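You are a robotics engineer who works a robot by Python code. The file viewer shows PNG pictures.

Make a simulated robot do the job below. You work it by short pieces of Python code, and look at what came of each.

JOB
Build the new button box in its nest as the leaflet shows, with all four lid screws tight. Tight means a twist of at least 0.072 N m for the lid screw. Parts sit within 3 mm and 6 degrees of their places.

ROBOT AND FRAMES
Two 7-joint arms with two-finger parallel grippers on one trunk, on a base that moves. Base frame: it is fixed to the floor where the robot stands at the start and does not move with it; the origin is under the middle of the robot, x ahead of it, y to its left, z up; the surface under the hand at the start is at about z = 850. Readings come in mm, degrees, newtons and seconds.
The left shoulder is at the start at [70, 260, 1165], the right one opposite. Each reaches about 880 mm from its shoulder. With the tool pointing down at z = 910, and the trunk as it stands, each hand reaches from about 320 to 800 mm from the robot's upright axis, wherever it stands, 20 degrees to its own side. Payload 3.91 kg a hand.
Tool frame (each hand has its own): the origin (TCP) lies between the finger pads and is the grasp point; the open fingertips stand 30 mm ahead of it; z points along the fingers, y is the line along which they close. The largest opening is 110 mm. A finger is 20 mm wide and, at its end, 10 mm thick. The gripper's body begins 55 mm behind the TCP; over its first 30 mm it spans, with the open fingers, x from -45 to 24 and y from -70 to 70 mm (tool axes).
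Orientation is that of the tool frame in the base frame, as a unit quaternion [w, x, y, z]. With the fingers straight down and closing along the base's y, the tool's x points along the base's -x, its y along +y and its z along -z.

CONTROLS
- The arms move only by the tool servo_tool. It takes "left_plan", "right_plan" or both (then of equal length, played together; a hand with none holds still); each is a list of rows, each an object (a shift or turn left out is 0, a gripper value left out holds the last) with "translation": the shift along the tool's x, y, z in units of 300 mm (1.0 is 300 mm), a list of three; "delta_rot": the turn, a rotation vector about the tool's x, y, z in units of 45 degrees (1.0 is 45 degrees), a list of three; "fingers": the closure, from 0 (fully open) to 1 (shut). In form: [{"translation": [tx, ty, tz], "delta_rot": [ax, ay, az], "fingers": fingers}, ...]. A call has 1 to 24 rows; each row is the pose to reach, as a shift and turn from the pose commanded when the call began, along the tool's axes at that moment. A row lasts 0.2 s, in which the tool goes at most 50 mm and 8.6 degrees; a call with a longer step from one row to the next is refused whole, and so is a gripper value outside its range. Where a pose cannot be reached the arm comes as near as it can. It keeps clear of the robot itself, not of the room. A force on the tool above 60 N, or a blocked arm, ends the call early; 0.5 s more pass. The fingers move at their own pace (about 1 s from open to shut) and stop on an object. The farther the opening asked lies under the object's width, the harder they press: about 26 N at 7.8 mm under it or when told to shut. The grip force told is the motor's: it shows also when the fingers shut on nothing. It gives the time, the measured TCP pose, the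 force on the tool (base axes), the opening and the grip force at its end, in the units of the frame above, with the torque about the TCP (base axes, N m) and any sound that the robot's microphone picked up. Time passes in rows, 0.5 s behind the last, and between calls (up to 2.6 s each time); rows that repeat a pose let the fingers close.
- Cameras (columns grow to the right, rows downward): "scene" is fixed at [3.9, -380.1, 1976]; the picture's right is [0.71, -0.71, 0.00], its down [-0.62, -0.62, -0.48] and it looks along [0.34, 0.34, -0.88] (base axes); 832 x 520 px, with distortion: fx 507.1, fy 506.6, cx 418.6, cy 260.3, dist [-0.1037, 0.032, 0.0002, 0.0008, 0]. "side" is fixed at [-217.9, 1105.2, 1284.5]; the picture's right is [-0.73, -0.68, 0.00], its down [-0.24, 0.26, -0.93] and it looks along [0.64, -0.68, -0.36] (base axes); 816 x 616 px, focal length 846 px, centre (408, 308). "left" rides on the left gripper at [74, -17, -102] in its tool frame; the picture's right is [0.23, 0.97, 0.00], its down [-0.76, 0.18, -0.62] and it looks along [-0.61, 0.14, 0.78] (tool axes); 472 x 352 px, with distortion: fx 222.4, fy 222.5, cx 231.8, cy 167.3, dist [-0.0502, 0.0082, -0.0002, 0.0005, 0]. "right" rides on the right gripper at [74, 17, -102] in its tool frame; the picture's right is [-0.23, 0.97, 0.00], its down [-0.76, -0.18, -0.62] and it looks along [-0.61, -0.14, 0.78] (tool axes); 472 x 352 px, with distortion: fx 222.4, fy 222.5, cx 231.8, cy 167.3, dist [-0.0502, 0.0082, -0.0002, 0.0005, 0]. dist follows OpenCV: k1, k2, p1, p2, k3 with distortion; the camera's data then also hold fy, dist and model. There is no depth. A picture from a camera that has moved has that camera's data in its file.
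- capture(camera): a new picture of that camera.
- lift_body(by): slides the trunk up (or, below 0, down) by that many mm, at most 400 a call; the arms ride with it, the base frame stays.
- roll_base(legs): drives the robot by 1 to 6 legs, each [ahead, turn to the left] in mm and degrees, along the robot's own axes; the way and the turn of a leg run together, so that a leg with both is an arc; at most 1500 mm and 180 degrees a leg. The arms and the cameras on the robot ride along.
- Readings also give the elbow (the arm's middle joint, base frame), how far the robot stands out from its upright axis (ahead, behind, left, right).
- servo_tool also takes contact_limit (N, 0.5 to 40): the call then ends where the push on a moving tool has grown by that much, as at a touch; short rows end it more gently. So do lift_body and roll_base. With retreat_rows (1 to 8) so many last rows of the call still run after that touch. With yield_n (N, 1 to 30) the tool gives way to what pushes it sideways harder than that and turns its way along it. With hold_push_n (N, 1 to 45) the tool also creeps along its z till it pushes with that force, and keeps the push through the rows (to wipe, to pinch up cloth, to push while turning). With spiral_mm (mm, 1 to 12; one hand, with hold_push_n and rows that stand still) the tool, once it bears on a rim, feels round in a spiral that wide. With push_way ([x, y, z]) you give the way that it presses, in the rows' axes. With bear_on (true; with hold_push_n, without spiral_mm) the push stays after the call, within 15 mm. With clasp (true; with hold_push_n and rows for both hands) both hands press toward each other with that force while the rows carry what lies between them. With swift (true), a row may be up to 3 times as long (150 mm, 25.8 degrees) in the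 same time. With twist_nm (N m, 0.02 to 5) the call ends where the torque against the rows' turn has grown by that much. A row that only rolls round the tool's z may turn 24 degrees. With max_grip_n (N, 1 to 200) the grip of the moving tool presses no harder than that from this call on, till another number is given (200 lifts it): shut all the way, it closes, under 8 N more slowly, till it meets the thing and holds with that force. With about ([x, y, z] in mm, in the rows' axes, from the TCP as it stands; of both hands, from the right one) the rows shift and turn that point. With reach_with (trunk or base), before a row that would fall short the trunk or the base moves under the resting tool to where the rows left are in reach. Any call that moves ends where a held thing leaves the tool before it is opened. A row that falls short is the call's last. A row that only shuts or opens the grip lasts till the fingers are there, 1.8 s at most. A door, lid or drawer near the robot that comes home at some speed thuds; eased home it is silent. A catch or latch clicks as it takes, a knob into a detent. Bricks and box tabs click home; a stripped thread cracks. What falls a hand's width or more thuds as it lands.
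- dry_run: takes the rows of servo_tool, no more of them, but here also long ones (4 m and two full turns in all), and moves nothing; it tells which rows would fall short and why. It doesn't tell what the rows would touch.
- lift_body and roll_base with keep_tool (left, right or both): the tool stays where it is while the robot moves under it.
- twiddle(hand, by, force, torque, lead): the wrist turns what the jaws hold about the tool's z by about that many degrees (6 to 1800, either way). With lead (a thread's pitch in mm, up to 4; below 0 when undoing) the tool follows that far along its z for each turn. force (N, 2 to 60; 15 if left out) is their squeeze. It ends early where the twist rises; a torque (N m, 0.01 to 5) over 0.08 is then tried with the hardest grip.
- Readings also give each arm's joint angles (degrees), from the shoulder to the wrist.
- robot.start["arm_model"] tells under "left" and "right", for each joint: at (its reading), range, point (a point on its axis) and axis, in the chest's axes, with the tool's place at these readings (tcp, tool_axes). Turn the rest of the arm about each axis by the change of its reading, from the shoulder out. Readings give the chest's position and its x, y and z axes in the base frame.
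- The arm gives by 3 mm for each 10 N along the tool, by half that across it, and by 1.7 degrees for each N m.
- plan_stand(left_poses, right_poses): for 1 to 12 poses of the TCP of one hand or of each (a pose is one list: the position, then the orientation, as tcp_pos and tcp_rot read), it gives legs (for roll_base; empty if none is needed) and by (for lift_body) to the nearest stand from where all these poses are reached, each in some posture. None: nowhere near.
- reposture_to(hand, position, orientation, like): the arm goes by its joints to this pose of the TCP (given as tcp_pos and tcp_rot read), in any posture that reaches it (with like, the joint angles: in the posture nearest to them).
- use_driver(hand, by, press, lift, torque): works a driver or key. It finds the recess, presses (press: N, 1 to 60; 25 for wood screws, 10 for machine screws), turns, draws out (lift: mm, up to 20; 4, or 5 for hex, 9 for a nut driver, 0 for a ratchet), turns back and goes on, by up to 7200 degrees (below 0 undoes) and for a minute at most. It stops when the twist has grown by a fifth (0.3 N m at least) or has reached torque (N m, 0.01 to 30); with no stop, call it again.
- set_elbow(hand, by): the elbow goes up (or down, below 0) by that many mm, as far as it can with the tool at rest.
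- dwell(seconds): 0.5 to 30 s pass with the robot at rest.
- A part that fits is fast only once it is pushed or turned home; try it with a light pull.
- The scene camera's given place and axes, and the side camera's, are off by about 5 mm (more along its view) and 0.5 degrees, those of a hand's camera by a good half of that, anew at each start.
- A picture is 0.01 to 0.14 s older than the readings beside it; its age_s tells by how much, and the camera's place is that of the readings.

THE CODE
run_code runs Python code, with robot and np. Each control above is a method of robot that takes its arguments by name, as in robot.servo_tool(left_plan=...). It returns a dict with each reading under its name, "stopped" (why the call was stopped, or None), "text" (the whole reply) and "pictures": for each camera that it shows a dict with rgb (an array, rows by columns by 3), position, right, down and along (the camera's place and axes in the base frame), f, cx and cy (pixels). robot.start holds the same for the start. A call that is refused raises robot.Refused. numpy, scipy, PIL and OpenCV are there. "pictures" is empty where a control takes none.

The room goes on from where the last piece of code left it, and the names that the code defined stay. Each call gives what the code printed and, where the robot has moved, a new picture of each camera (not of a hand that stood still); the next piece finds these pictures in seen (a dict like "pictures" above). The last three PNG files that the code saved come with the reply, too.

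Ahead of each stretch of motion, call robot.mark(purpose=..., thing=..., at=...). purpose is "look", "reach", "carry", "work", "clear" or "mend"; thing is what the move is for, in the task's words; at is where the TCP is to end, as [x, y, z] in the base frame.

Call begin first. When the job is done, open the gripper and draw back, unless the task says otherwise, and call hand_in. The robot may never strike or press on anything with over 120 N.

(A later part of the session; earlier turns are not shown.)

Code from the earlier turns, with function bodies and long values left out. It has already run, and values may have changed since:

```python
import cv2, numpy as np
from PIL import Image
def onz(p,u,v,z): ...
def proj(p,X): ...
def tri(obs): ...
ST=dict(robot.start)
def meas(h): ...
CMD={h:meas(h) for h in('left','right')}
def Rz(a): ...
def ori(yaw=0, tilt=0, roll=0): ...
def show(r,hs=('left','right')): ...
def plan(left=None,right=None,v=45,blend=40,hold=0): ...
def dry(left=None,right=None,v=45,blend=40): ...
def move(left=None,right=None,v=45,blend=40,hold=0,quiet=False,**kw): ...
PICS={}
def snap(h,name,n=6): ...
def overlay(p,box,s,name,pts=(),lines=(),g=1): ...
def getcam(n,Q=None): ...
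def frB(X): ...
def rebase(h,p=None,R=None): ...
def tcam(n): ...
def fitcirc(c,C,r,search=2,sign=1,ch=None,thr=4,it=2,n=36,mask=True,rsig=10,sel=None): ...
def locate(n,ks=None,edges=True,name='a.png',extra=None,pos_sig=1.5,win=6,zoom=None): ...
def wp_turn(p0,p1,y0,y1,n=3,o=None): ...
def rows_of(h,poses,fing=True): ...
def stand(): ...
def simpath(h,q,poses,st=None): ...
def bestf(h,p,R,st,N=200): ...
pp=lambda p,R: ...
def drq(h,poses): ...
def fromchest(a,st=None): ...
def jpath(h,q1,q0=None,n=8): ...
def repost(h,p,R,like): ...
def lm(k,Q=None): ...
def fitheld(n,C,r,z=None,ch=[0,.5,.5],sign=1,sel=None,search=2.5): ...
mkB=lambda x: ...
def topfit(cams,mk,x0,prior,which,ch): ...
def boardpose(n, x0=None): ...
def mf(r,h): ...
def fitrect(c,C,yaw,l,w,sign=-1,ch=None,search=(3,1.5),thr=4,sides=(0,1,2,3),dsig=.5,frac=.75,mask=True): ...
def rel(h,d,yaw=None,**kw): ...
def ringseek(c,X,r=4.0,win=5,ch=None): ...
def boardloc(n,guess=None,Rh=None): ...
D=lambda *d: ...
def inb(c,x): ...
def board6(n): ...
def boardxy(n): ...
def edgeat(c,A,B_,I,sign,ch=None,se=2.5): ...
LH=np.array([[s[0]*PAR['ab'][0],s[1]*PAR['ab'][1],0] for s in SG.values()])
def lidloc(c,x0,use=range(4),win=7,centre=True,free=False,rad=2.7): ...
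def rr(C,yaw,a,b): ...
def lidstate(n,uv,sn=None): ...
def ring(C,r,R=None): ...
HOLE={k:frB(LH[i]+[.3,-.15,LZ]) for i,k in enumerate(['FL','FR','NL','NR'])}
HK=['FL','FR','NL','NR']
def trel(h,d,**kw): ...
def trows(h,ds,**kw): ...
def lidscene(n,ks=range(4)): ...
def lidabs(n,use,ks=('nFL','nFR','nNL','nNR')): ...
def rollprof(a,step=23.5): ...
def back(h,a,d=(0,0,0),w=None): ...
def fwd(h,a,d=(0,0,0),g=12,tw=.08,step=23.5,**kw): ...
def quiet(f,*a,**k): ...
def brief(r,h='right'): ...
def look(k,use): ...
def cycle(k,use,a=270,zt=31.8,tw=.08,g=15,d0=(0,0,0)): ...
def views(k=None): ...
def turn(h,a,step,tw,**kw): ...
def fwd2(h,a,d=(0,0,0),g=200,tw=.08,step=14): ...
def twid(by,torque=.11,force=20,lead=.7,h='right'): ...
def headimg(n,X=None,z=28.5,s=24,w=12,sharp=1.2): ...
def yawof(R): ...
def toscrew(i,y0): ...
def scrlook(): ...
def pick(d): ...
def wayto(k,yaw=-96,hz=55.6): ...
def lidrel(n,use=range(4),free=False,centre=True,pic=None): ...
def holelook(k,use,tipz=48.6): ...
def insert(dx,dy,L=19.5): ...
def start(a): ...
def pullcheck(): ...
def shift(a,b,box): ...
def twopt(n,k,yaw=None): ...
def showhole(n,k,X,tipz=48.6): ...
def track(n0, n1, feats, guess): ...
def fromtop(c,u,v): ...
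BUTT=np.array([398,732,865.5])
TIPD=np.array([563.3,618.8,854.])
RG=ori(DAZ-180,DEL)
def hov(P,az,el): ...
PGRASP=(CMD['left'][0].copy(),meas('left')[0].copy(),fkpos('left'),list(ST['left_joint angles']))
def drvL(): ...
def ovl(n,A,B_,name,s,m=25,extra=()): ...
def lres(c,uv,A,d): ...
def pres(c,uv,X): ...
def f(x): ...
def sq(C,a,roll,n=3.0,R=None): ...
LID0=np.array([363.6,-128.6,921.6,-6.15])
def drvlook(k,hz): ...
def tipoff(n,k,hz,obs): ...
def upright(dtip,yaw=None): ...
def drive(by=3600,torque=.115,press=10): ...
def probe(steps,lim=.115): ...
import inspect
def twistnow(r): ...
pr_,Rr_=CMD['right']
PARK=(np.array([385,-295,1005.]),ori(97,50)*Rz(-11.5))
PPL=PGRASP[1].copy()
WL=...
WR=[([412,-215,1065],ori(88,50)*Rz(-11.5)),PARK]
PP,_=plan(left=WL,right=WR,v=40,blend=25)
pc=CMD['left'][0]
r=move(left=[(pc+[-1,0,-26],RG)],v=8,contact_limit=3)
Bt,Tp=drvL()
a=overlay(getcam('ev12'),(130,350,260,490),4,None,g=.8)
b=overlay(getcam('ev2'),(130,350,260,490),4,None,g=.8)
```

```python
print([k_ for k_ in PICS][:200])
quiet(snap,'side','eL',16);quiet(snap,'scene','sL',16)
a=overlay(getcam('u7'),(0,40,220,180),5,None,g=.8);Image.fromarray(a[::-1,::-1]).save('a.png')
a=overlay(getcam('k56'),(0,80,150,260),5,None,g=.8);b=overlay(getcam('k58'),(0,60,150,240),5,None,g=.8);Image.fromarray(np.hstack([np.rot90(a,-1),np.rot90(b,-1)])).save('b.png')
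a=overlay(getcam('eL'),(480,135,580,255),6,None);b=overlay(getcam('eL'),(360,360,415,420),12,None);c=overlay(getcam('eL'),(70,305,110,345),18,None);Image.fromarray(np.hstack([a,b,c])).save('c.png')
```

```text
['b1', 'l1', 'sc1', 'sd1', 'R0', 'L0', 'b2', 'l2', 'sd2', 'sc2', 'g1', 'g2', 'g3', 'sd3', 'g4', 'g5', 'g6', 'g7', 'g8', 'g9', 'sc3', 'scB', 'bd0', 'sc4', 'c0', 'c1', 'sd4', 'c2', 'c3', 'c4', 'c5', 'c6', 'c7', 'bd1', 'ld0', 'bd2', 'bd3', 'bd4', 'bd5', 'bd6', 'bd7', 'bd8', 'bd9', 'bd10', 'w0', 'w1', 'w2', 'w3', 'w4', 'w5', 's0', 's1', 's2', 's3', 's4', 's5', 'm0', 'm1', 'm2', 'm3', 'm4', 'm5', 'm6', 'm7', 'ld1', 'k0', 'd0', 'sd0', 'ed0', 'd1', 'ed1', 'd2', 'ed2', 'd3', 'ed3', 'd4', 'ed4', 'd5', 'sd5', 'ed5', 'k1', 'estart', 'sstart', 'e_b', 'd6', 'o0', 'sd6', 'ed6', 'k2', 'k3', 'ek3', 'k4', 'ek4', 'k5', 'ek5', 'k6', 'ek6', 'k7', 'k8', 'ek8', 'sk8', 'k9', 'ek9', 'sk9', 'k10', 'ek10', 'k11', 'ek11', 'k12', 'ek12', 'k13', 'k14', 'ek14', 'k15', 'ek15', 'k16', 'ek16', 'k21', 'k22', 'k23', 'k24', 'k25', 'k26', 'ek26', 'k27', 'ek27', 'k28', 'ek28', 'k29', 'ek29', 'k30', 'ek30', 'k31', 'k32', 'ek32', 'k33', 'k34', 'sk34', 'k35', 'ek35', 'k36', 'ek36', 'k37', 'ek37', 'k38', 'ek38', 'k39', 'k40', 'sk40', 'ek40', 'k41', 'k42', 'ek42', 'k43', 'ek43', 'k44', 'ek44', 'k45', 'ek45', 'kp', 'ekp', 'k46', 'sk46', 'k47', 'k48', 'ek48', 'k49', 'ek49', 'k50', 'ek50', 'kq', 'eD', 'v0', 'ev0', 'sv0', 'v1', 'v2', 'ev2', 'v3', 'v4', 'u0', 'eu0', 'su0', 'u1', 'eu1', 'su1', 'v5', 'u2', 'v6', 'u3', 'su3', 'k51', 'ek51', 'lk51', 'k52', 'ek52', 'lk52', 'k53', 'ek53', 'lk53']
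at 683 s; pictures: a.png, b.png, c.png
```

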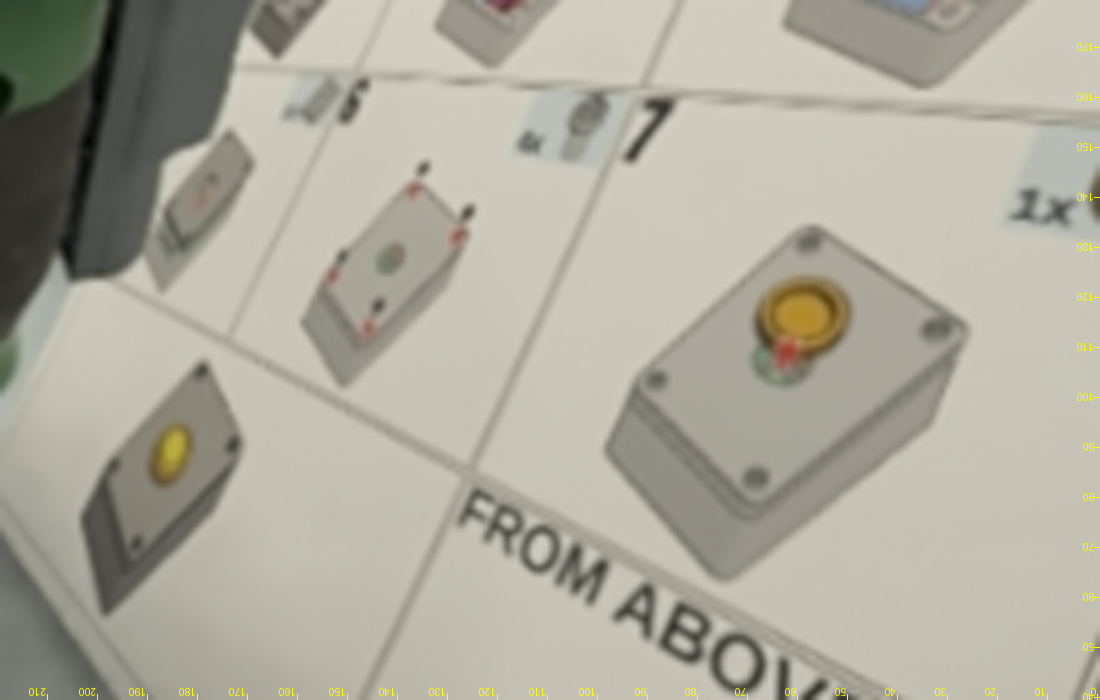

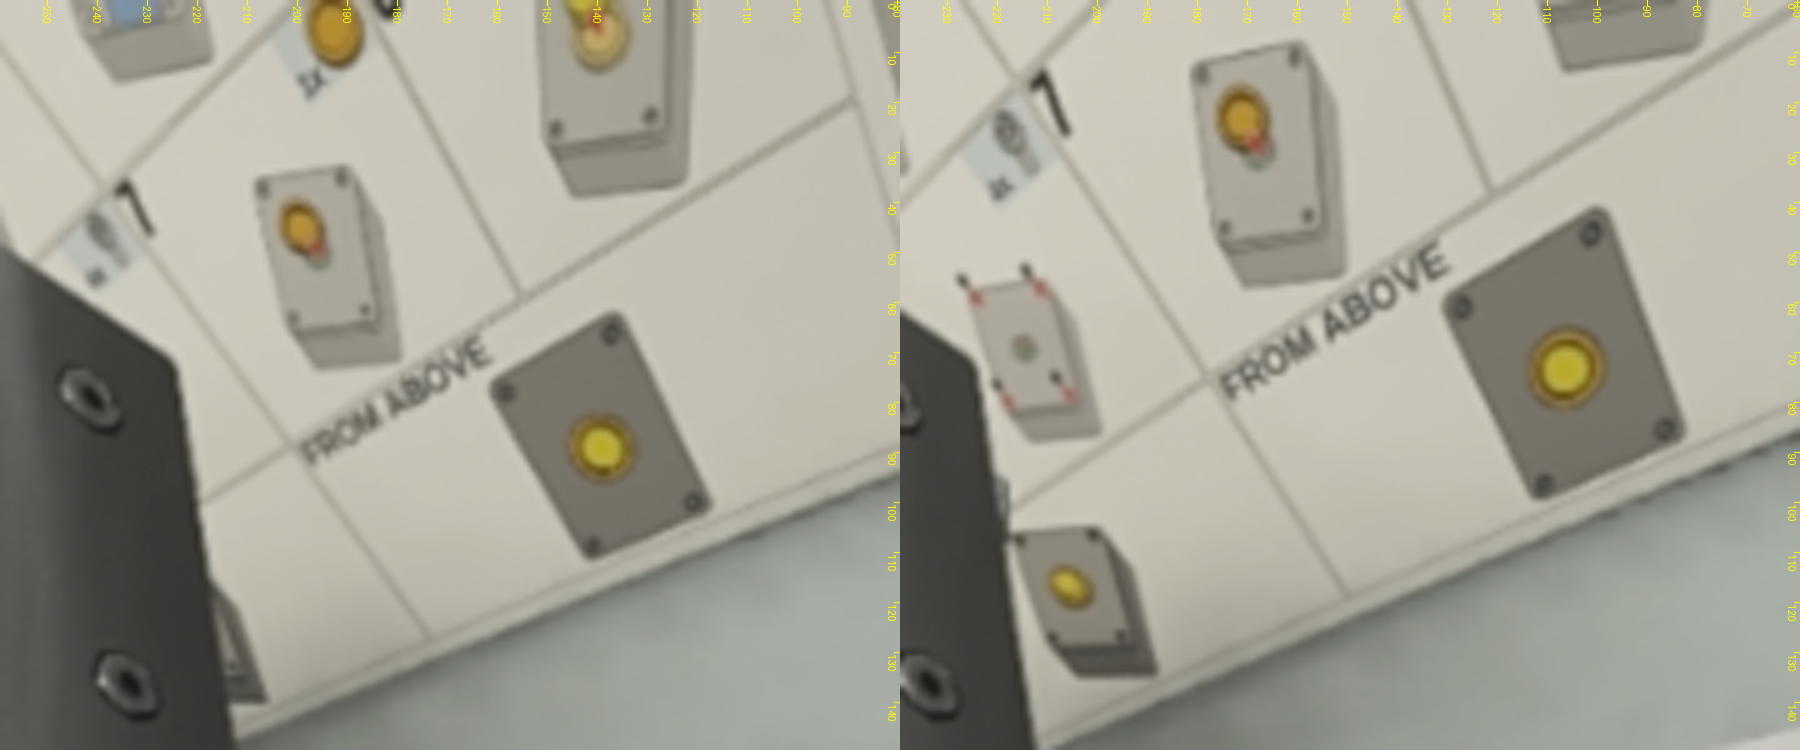

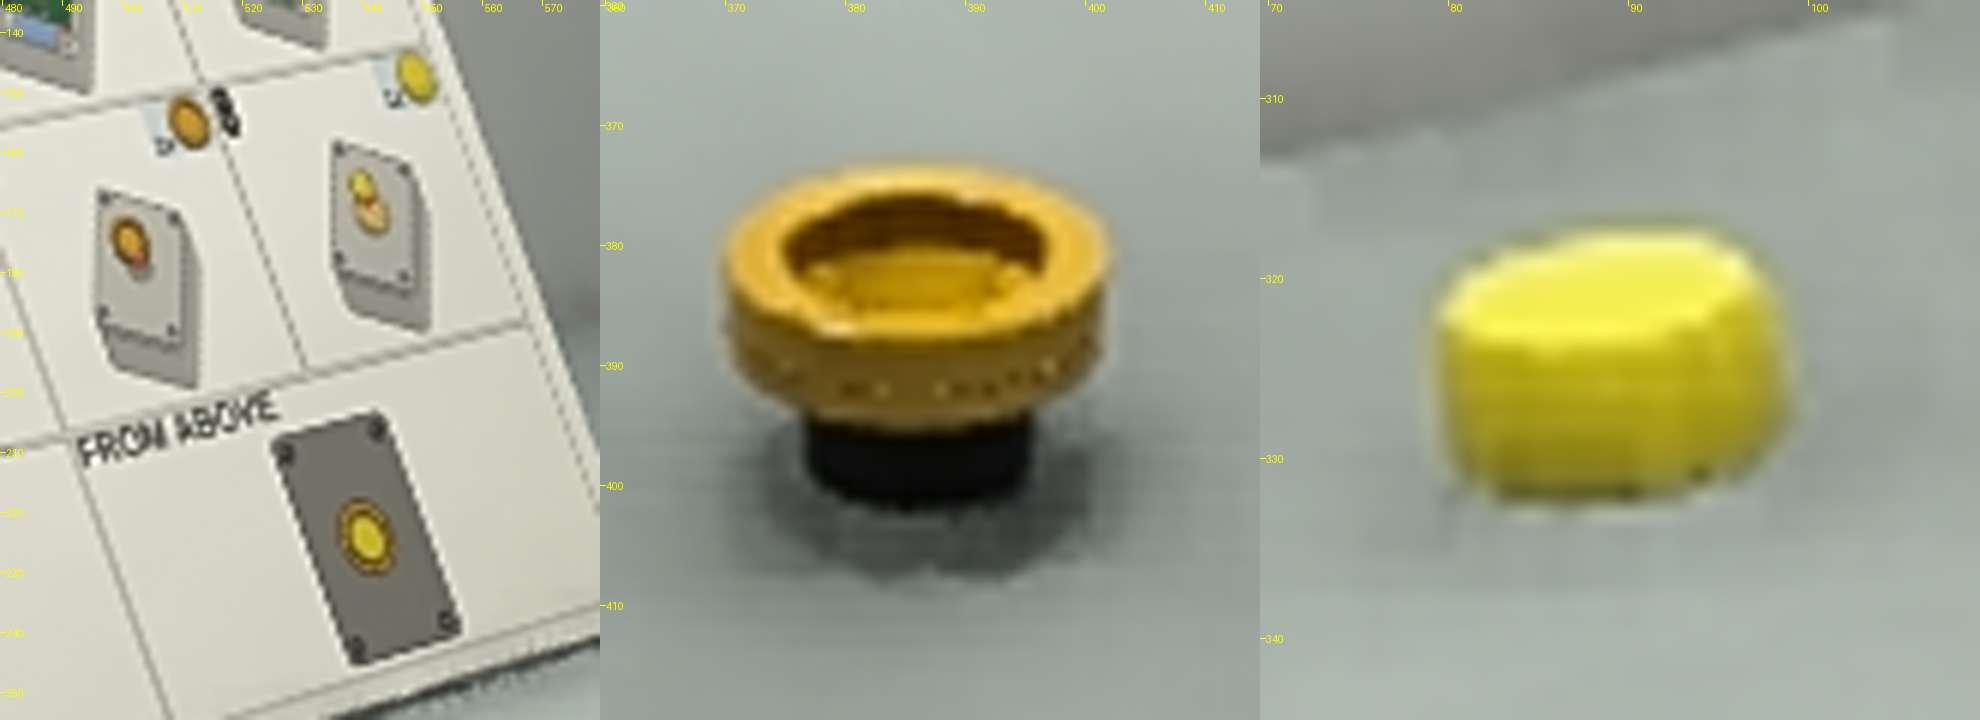

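```python
pc,Rc=meas('left');RC=ori(-195)
robot.mark(purpose='clear',thing='screwdriver',at=(pc+[0,0,50]).tolist())
r=quiet(trows,'left',[(0,0,0,0,44),(0,0,-10,0,45),(0,0,-32,0,47)]);brief(r,'left')
PC=np.array([369,504.5,895.])
robot.mark(purpose='reach',thing='collar',at=PC.tolist())
W=[(pc+[-4,-8,62],RG,50),(PC+[8,14,50],RC,54),(PC+[0,0,28],RC,54)]
r=move(left=W,v=36,blend=20)
quiet(snap,'left','o1',10);quiet(snap,'side','eo1',8)
c=getcam('o1');C=np.array([369,504.5,870.])
overlay(c,(170,50,300,170),7,'a.png',lines=[ring(C,17.5),ring(C,11.5)],g=.9)
```

```text
t 684.5 F [-0.6, 0.3, -0.5] T [-0.02, 0.02, -0.03] w 46.4 gf 0.2 j7 -132.2 j1 70.1  []
t 687.5 stopped: None
  left pos [366.9 504.1 919.8] err [-2.1 -0.4 -3.2] rerr [ 0.1  -0.13 -0.51] F [0.8, 0.1, -0.7] T [-0.02, 0.01, -0.01] w 53.6 gf 0.1 
    J [75.7, 107.3, -104.9, 123.2, -63.4, -11.6, -78.7]
  > left joints allow a turn about the tool's z of: [90.0, -250.0]
at 688 s; pictures: scene, left, side, a.png
```

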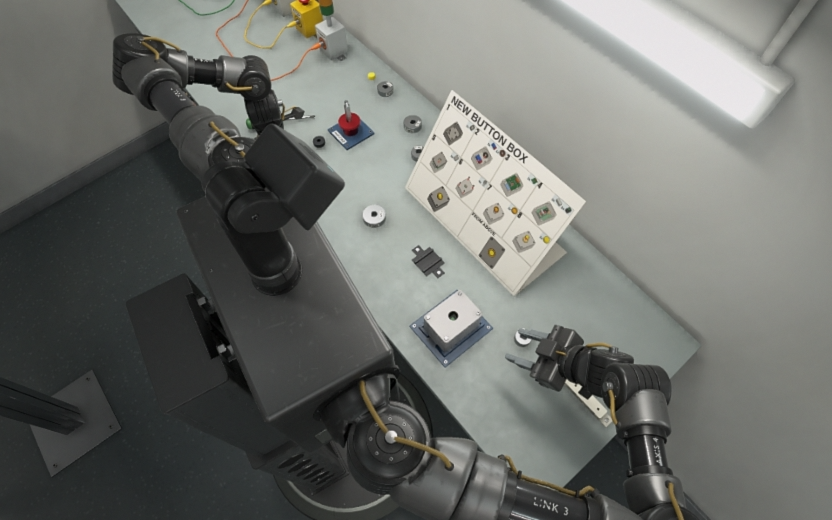

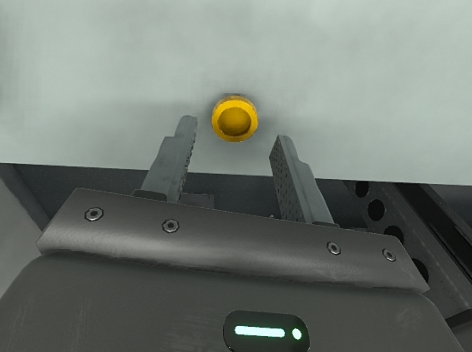

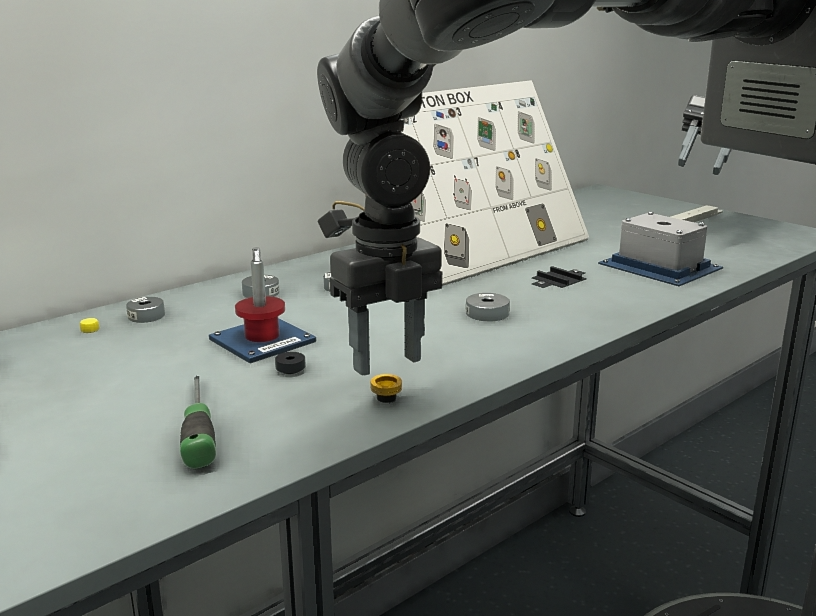

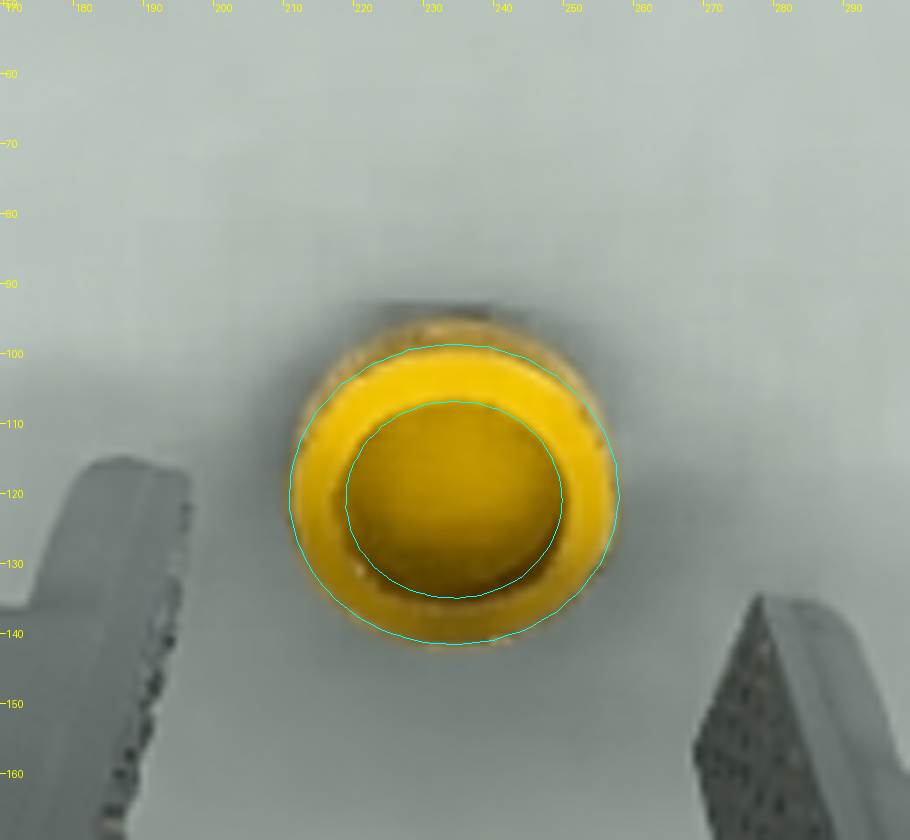

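```python
f_=fitcirc(c,C,11.8,2,1,thr=4,n=48);print(f_[:2],len(f_[2]))
e=getcam('eo1');pm,Rm=meas('left')
Cs=onz(e,385.9,380.5,870);print(Cs)
Ct=tri([(c,proj(c,f_[0])[0]),(e,(385.9,380.5))]) if False else None
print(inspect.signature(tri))
def tipq(pm,Rm,w,z=32): return [[pm+Rm.apply([x,s*(w/2+y),z]) for x,y in((-10,0),(10,0),(10,10),(-10,10),(-10,0))] for s in(1,-1)]
overlay(e,(345,345,430,415),13,'a.png',lines=[ring(Cs,17.4),ring(Cs,11.9),ring(Cs-[0,0,9.5],17.4),ring(Cs-[0,0,21],10.7)]+tipq(pm,Rm,53.6),g=.8);0
```

```text
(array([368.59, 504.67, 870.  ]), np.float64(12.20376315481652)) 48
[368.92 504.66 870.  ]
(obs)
at 688 s; pictures: a.png
```

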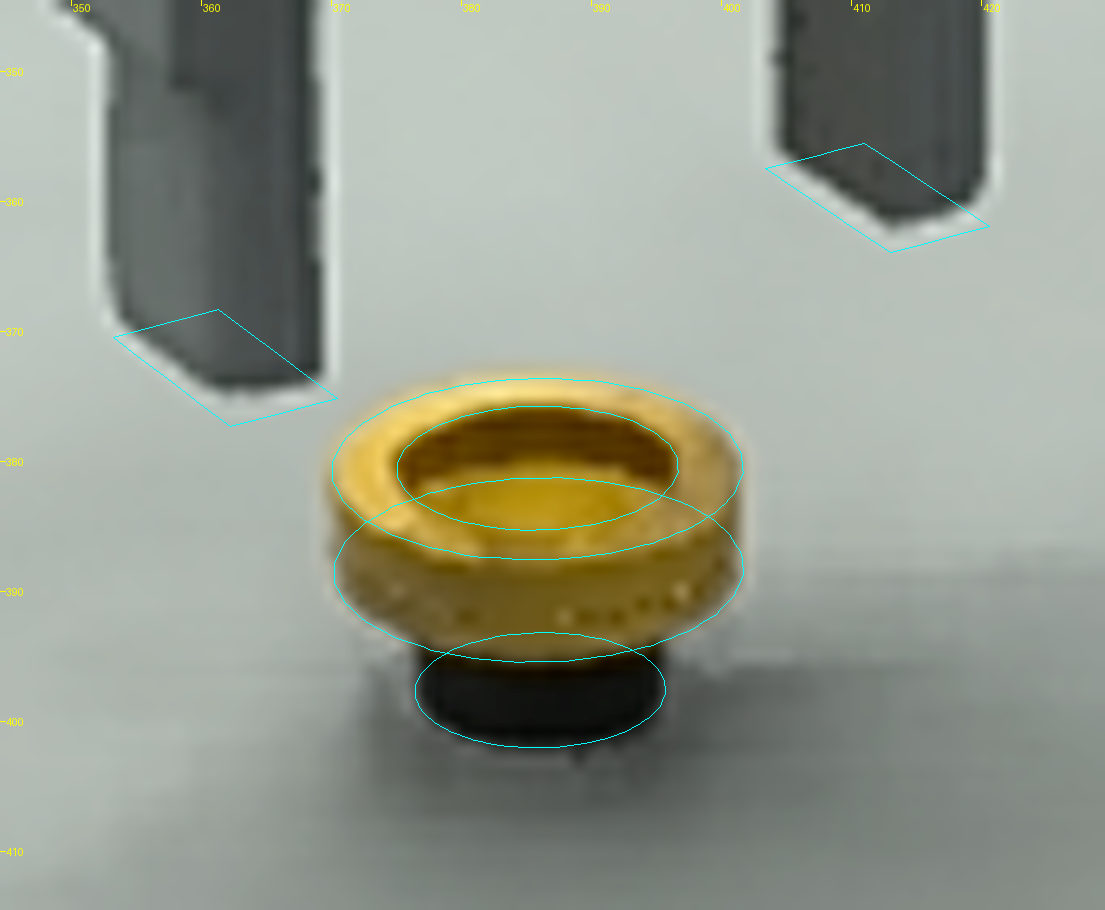

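```python
rebase('left')
PG2=pm+[2.0,.5,-26.3]
r=move(left=[(PG2+[0,0,12],RC,50),(PG2,RC,45)],v=12)
quiet(snap,'left','o2',10);quiet(snap,'side','eo2',8)
c=getcam('o2');e=getcam('eo2');pm,Rm=meas('left')
f_=fitcirc(c,C,12.1,2,1,thr=4,n=48);print(f_[:2],len(f_[2]),'in tool',Rm.inv().apply(f_[0]-pm))
overlay(e,(345,345,430,415),13,'a.png',lines=[ring(Cs,17.4),ring(Cs-[0,0,9.5],17.4)]+tipq(np.r_[Cs[:2],863+32],Rm,44.6),g=.8);0
```

```text
t 688.7 stopped: None
  left pos [368.3 505.4 894.5] err [-0.6  0.8  1. ] rerr [0.26 0.2  0.07] F [-0.1, -0.9, 0.4] T [0.01, 0.0, -0.03] w 44.5 gf 0.0 
    J [74.3, 104.8, -109.6, 120.4, -57.4, -13.3, -79.7]
  > left joints allow a turn about the tool's z of: [90.0, -250.0]
(array([368.42, 505.55, 870.  ]), np.float64(12.147670607247315)) 48 in tool [ 0.18 -0.09 24.5 ]
at 689 s; pictures: scene, left, side, a.png
```

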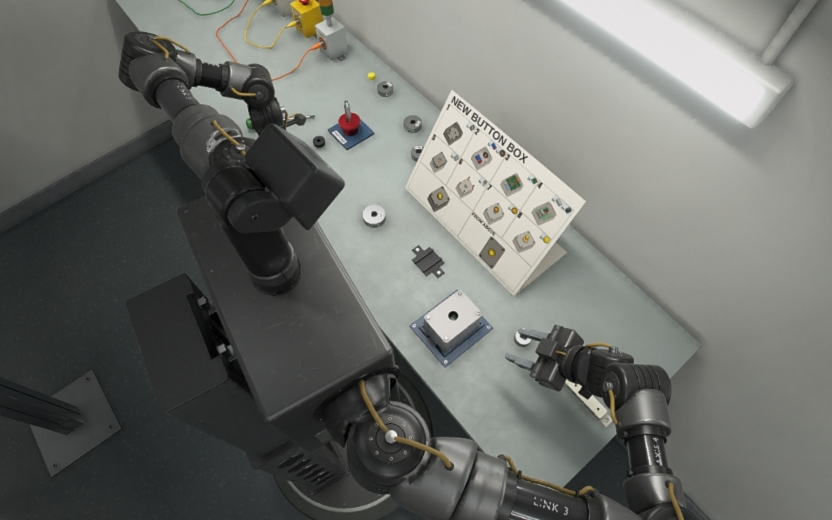

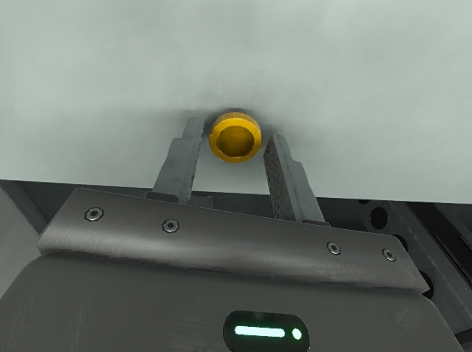

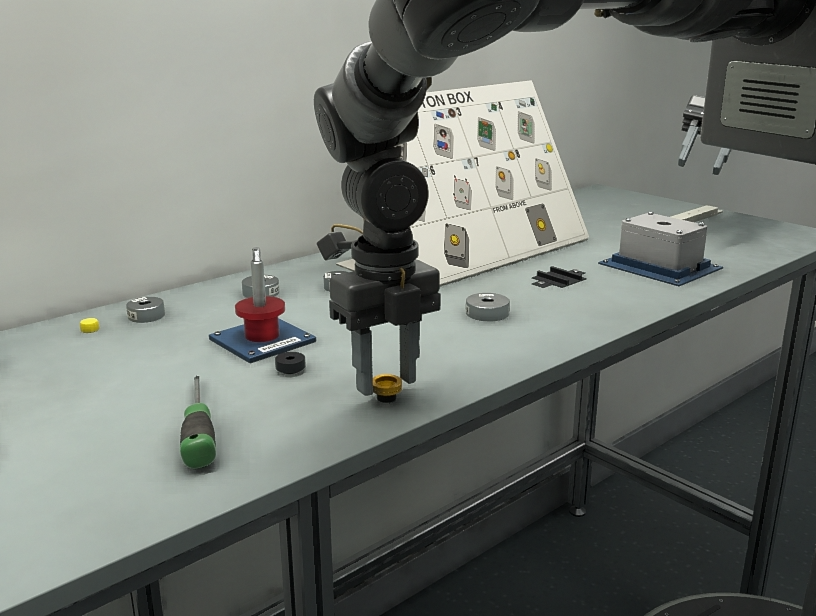

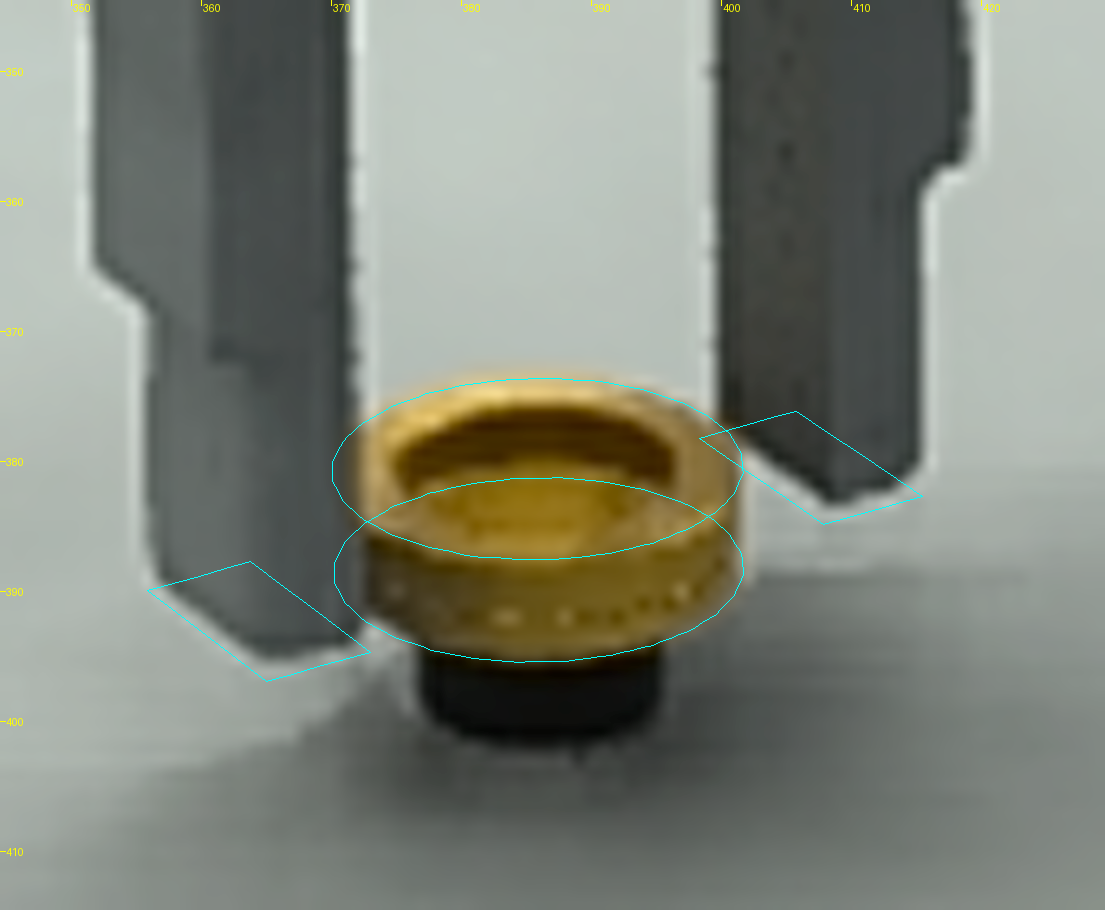

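```python
r=quiet(trows,'left',[(0,0,1,0,40),(0,0,1,0,0)],max_grip_n=200);brief(r,'left')
quiet(snap,'left','o3',10);quiet(snap,'side','eo3',8)
c=getcam('o3');e=getcam('eo3');pm,Rm=meas('left');print(pm)
f_=fitcirc(c,C,12.1,2,1,thr=4,n=48);CT=Rm.inv().apply(f_[0]-pm);print(f_[:2],len(f_[2]),'in tool',CT)
overlay(e,(345,345,430,415),13,'a.png',lines=[ring(Cs,17.4),ring(Cs-[0,0,9.5],17.4)]+tipq(np.r_[Cs[:2],863+32],Rm,r['left_gripper_width']),g=.8)
PB=np.r_[LID0[:2]+[.5,0],919.8+(pm[2]-849)]   # stem bottom level with lid top
print(PB)
W=[(CMD['left'][0]+[0,0,38],RC),([430,330,955],RC),([440,110,990],RC),(PB+[12,45,42],RC),(PB+[0,0,30],RC),(PB+[0,0,16],RC)]
simpath('left',ST['left_joint angles'],W);dry(left=W,v=42,blend=25)
```

```text
t 689.8 F [-1.3, 0.0, 0.9] T [-0.02, 0.0, 0.0] w 34.6 gf 25.8 j7 -79.9 j1 74.2  []
[368.6 505.9 894.4]
(array([367.91, 506.08, 870.  ]), np.float64(12.230902864882554)) 47 in tool [-0.6   0.09 24.4 ]
[ 364.1 -128.6  965.2]
   [369. 505. 930.] [  76.  108. -103.  124.  -65.  -11.  -78.] clear [136.]
   [430 330 955] [ 81.  78. -97. 140. -81. -13. -30.] clear [134.]
  fail toward [440, 110, 990] 2 14 [  84.   75. -100.  141.  -81.  -13.  -26.]
19 rows: every row is in reach
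at 690 s; pictures: scene, left, side, a.png
```

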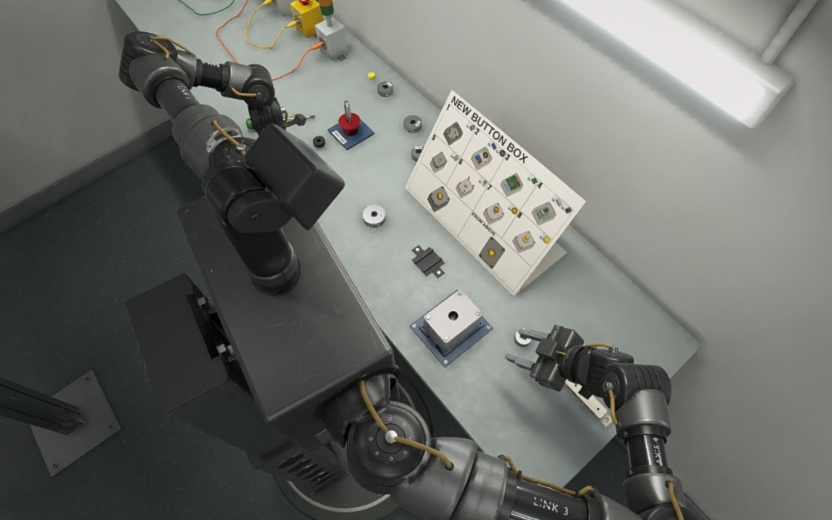

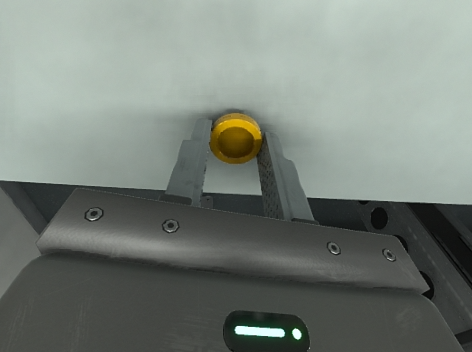

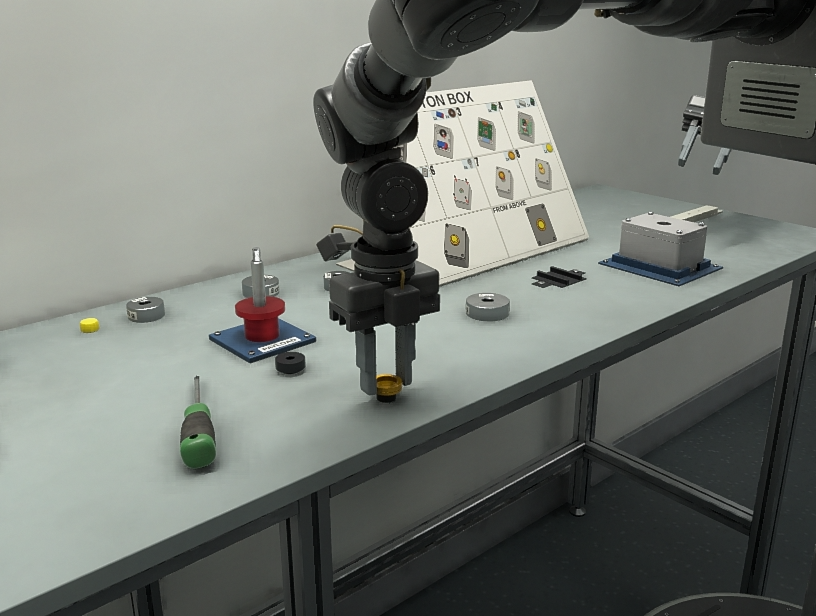

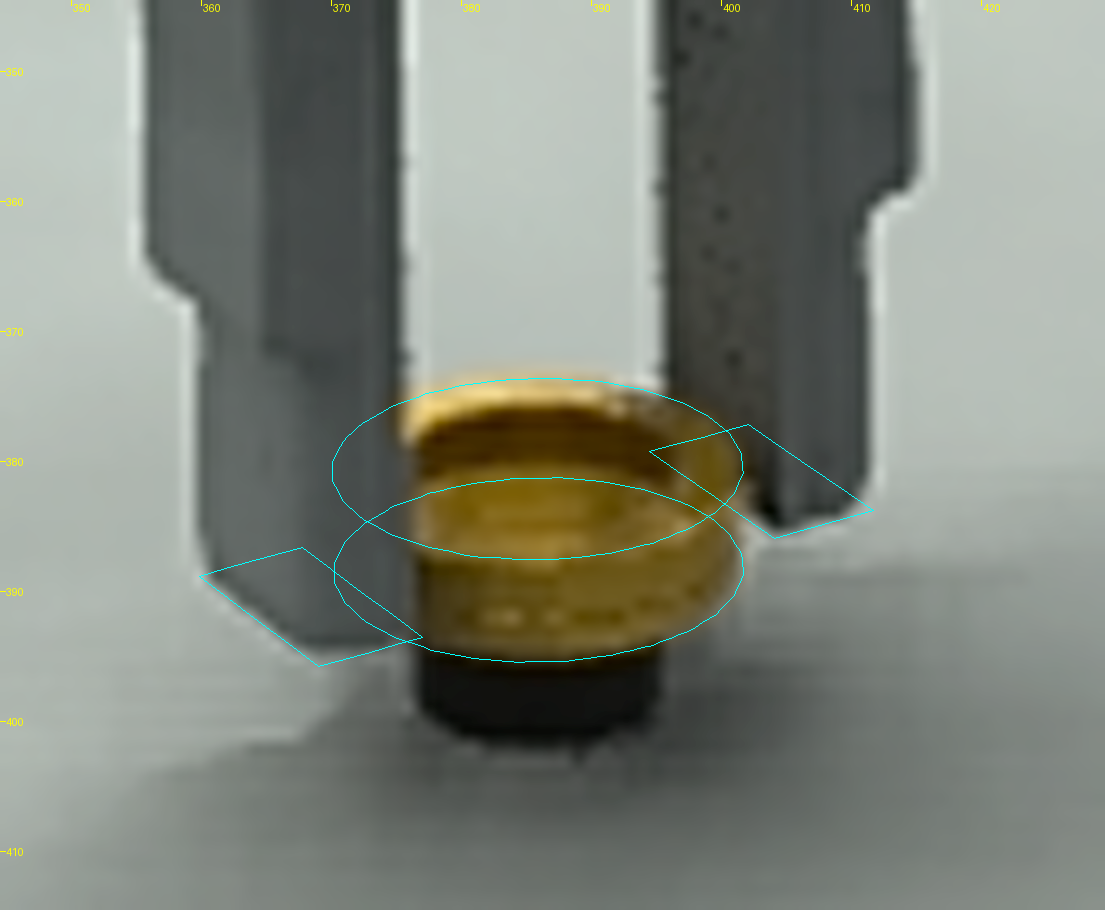

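```python
W=[(CMD['left'][0]+[0,0,34],RC),([455,340,940],RC),([480,200,950],RC),([465,70,970],RC),(PB+[40,80,36],RC),(PB+[0,0,30],RC),(PB+[0,0,16],RC)]
simpath('left',ST['left_joint angles'],W);dry(left=W,v=42,blend=25)
PP,_=plan(left=W,v=42,blend=25);print(np.array([p_[0] for p_ in PP['left']]).round())
```

```text
[369. 505. 926.] [  75.  107. -104.  123.  -64.  -11.  -78.] clear [136.]
   [455 340 940] [ 79.  78. -97. 132. -78. -14. -37.] clear [134.]
   [480 200 950] [  86.   52. -101.  133.  -81.  -12.  -10.] clear [109.]
   [465  70 970] [  90.   28. -102.  130.  -81.   -7.   10.] clear [76.]
   [ 404.  -49. 1001.] [ 94.   6. -99. 126. -81.  -1.  29.] clear [41.]
   [ 364. -129.  995.] [ 93.  -8. -98. 114. -81.  -1.  32.] clear [17.]
   [ 364. -129.  981.] [  92.   -9. -100.  114.  -80.   -2.   31.] clear [17.]
20 rows: every row is in reach
[[ 369.  505.  908.]
 [ 375.  492.  927.]
 [ 394.  457.  930.]
 [ 412.  422.  933.]
 [ 431.  386.  936.]
 [ 449.  351.  939.]
 [ 460.  313.  942.]
 [ 467.  274.  945.]
 [ 474.  234.  948.]
 [ 478.  195.  951.]
 [ 475.  156.  957.]
 [ 470.  116.  963.]
 [ 465.   78.  969.]
 [ 450.   42.  977.]
 [ 433.    7.  987.]
 [ 415.  -28.  996.]
 [ 397.  -63. 1000.]
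 [ 379.  -98.  997.]
 [ 365. -126.  994.]
 [ 364. -129.  981.]]
at 690 s; pictures: scene, side
```

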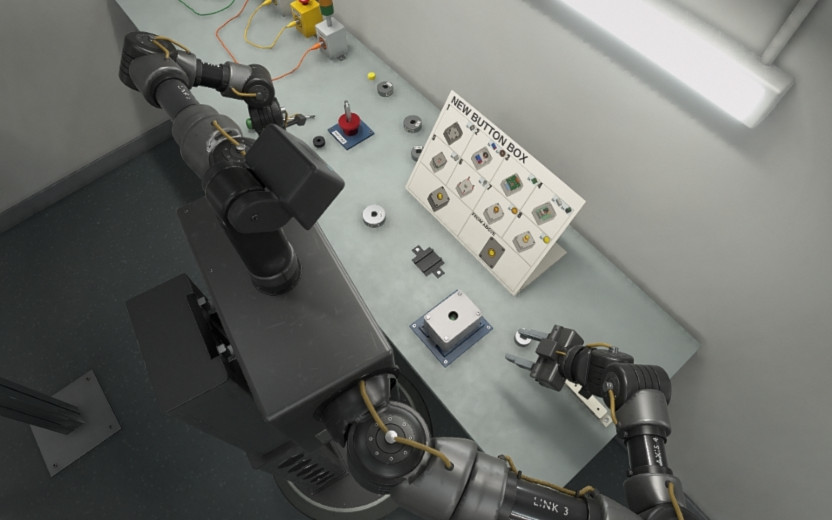

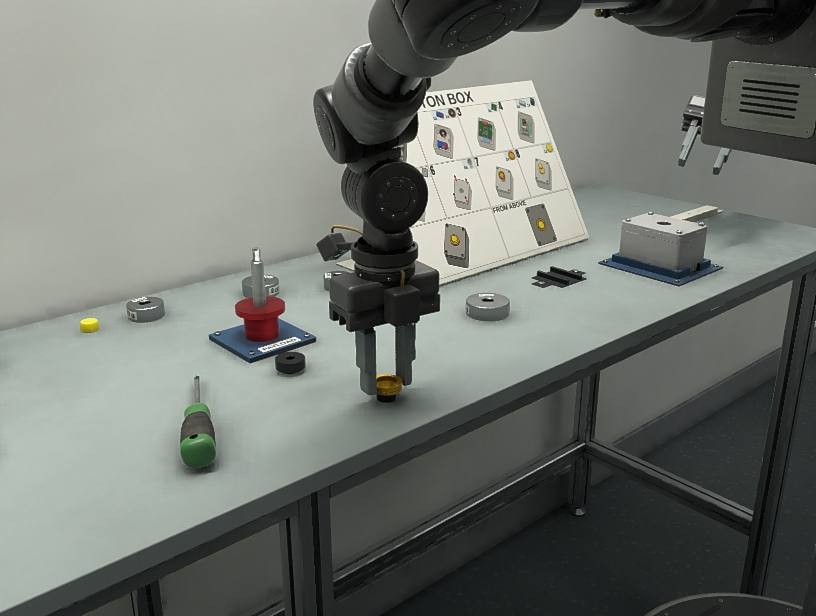

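```python
robot.mark(purpose='carry',thing='collar',at=(PB-[0,0,11.5]).tolist())
r=move(left=W,v=40,blend=25)
def collook(n):
    quiet(snap,'left',n,10);quiet(snap,'side','e'+n,8);quiet(snap,'right','r'+n,10)
    c=getcam(n);pm,Rm=meas('left');ct=tcam(n)
    f_=fitcirc(ct,CT,12.2,2,1,thr=4,n=48);print('collar in tool',f_[:2],len(f_[2]))
    a=overlay(getcam('e'+n),(635,185,695,240),12,None,g=.8);b=overlay(getcam('r'+n),(205,85,265,140),12,None,g=.8)[::-1,::-1];Image.fromarray(np.hstack([a,b])).save('b.png')
    overlay(c,(130,0,340,220),4,'a.png',lines=[ring(HOLE[k]+[0,0,0],4) for k in HK]+[ring(LID0[:3]-[0,0,1.8],11.2)],g=.9)
collook('o4')
```

```text
t 694.5 stopped: None
  left pos [ 366.7 -126.4  983.3] err [2.6 2.2 2.1] rerr [-0.18  0.37  0.07] F [-0.2, 0.6, -0.4] T [0.01, -0.01, -0.02] w 34.5 gf 26.2 
    J [99.0, -9.4, -107.4, 114.7, -68.8, 0.5, 32.1]
  > left joints allow a turn about the tool's z of: [210.0, -140.0]
collar in tool (array([-0.6 ,  0.31, 24.4 ]), np.float64(12.301566828002272)) 47
at 694 s; pictures: scene, left, side, b.png, a.png
```

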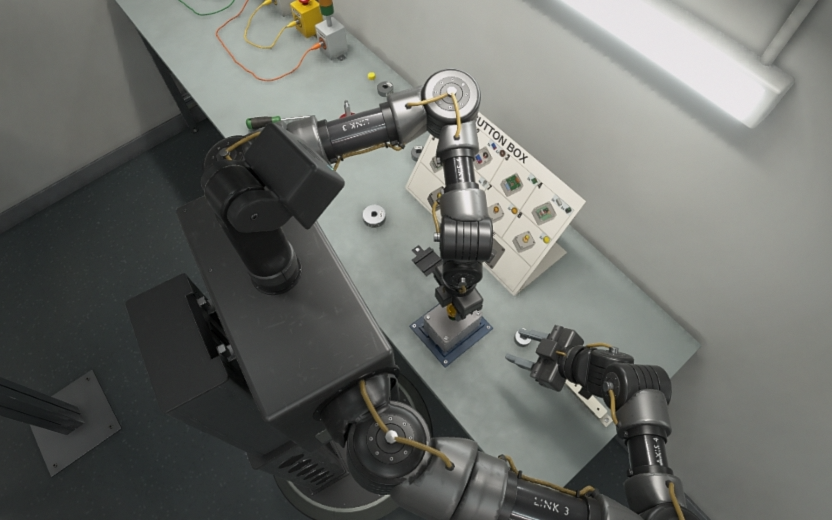

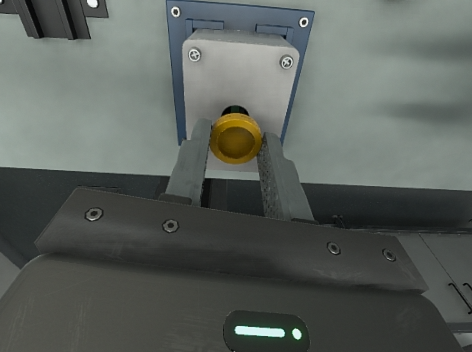

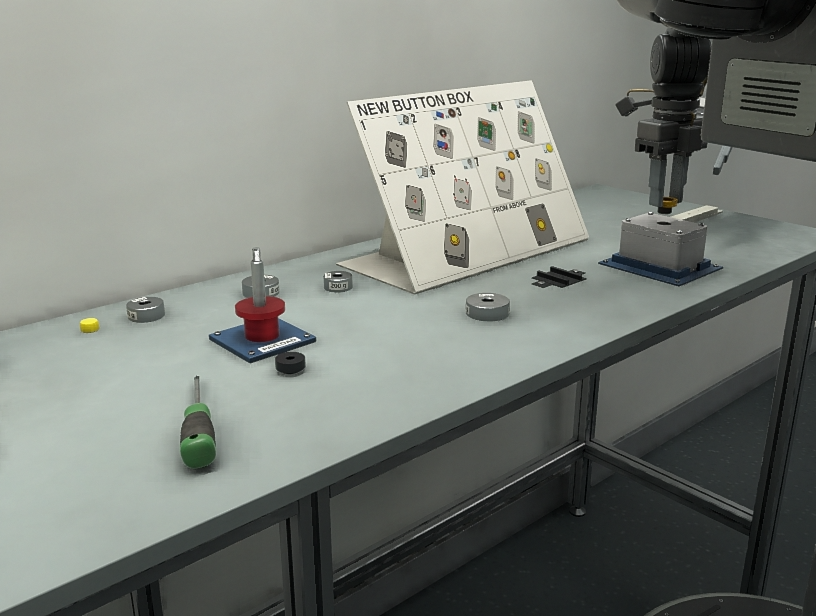

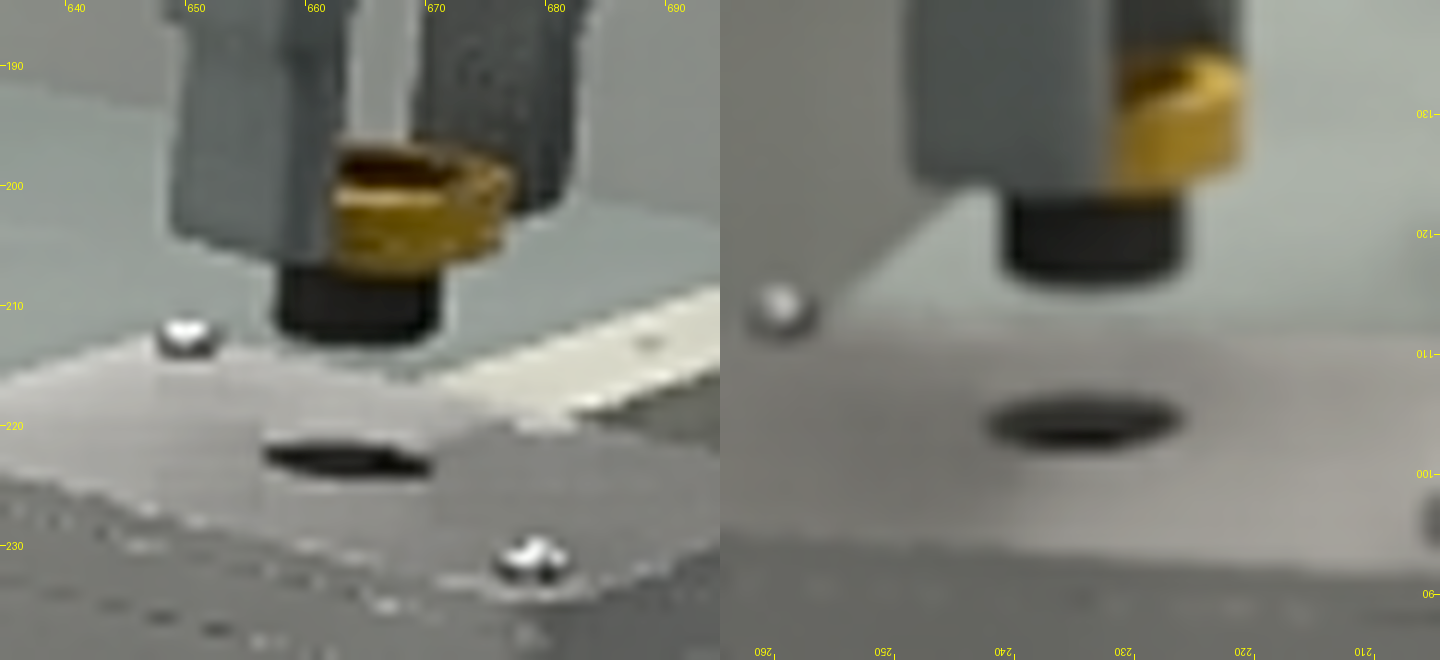

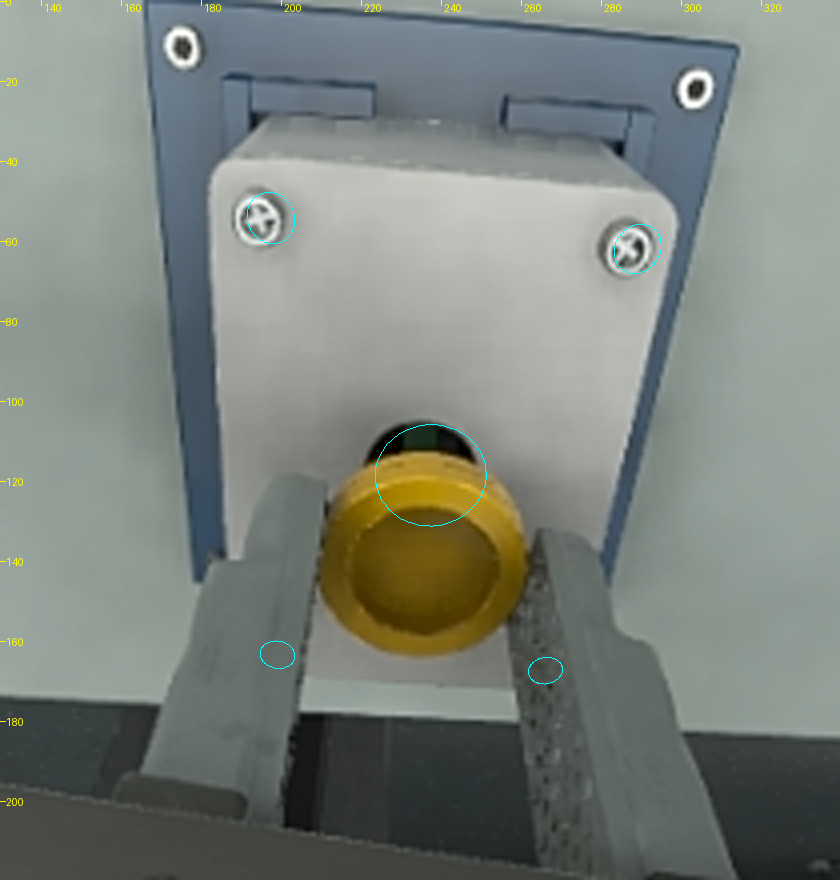

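```python
HOLE['C']=LID0[:3].copy()
x=tipoff('o4','C',8,{'e':((664.4,211.9),(663.5,222.8),(.2,.4)),'r':((233.3,117.0),(234.04,104.25),(.2,.4))})
c=getcam('o4');pm,Rm=meas('left')
S=[onz(c,*uv,922.6) for uv in((194.4,54.6),(286.3,62.3))];print(S,np.linalg.norm(S[0]-S[1]))
d=(S[0]-S[1]);d/=np.linalg.norm(d);Hc=(S[0]+S[1])/2-46.3*np.array([d[1],-d[0],0]);Hc[2]=919.8;print(LH,Hc,np.degrees(np.arctan2(-d[0],d[1])))
f_=fitcirc(c,Hc,11.2,2,1,thr=6,n=72,rsig=.05,sel=lambda X:X[:,0]>5.5);print(f_[:2],len(f_[2]))
SB=pm+Rm.apply([-.6,.3,45.4]);print('stem',SB,SB-Hc,SB-f_[0])
```

```text
tip-head [ 1.51 -1.62 17.65] res [-0.49 -0.74  0.45 -0.55]
[array([ 412.98, -100.74,  922.6 ]), array([ 406.3 , -162.44,  922.6 ])] 62.063871619127454
[[ 46.26  31.14   0.  ]
 [ 46.26 -31.14   0.  ]
 [-46.26  31.14   0.  ]
 [-46.26 -31.14   0.  ]] [ 363.61 -126.61  919.8 ] -6.172476396173312
(array([ 364.41, -126.47,  919.8 ]), np.float64(11.208588365020848)) 25
stem [ 365.75 -126.68  937.91] [ 2.14 -0.07 18.11] [ 1.34 -0.21 18.11]
at 694 s; pictures: none, as the robot has not moved
```

```python
rebase('left')
r=move(left=[(pm+[-1.3,.4,-14],RC)],v=8);collook('o5')
```

```text
t 695.3 stopped: None
  left pos [ 365.5 -125.4  969.4] err [0.1 0.6 0.1] rerr [ 0.11 -0.01 -0.06] F [1.1, -0.1, -0.1] T [-0.03, 0.03, 0.03] w 34.5 gf 25.9 
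    J [97.5, -10.2, -108.9, 113.9, -68.7, -1.0, 32.0]
  > left joints allow a turn about the tool's z of: [210.0, -140.0]
collar in tool (array([-0.58,  0.21, 24.4 ]), np.float64(12.25422224883743)) 47
at 695 s; pictures: scene, left, side, b.png, a.png
```

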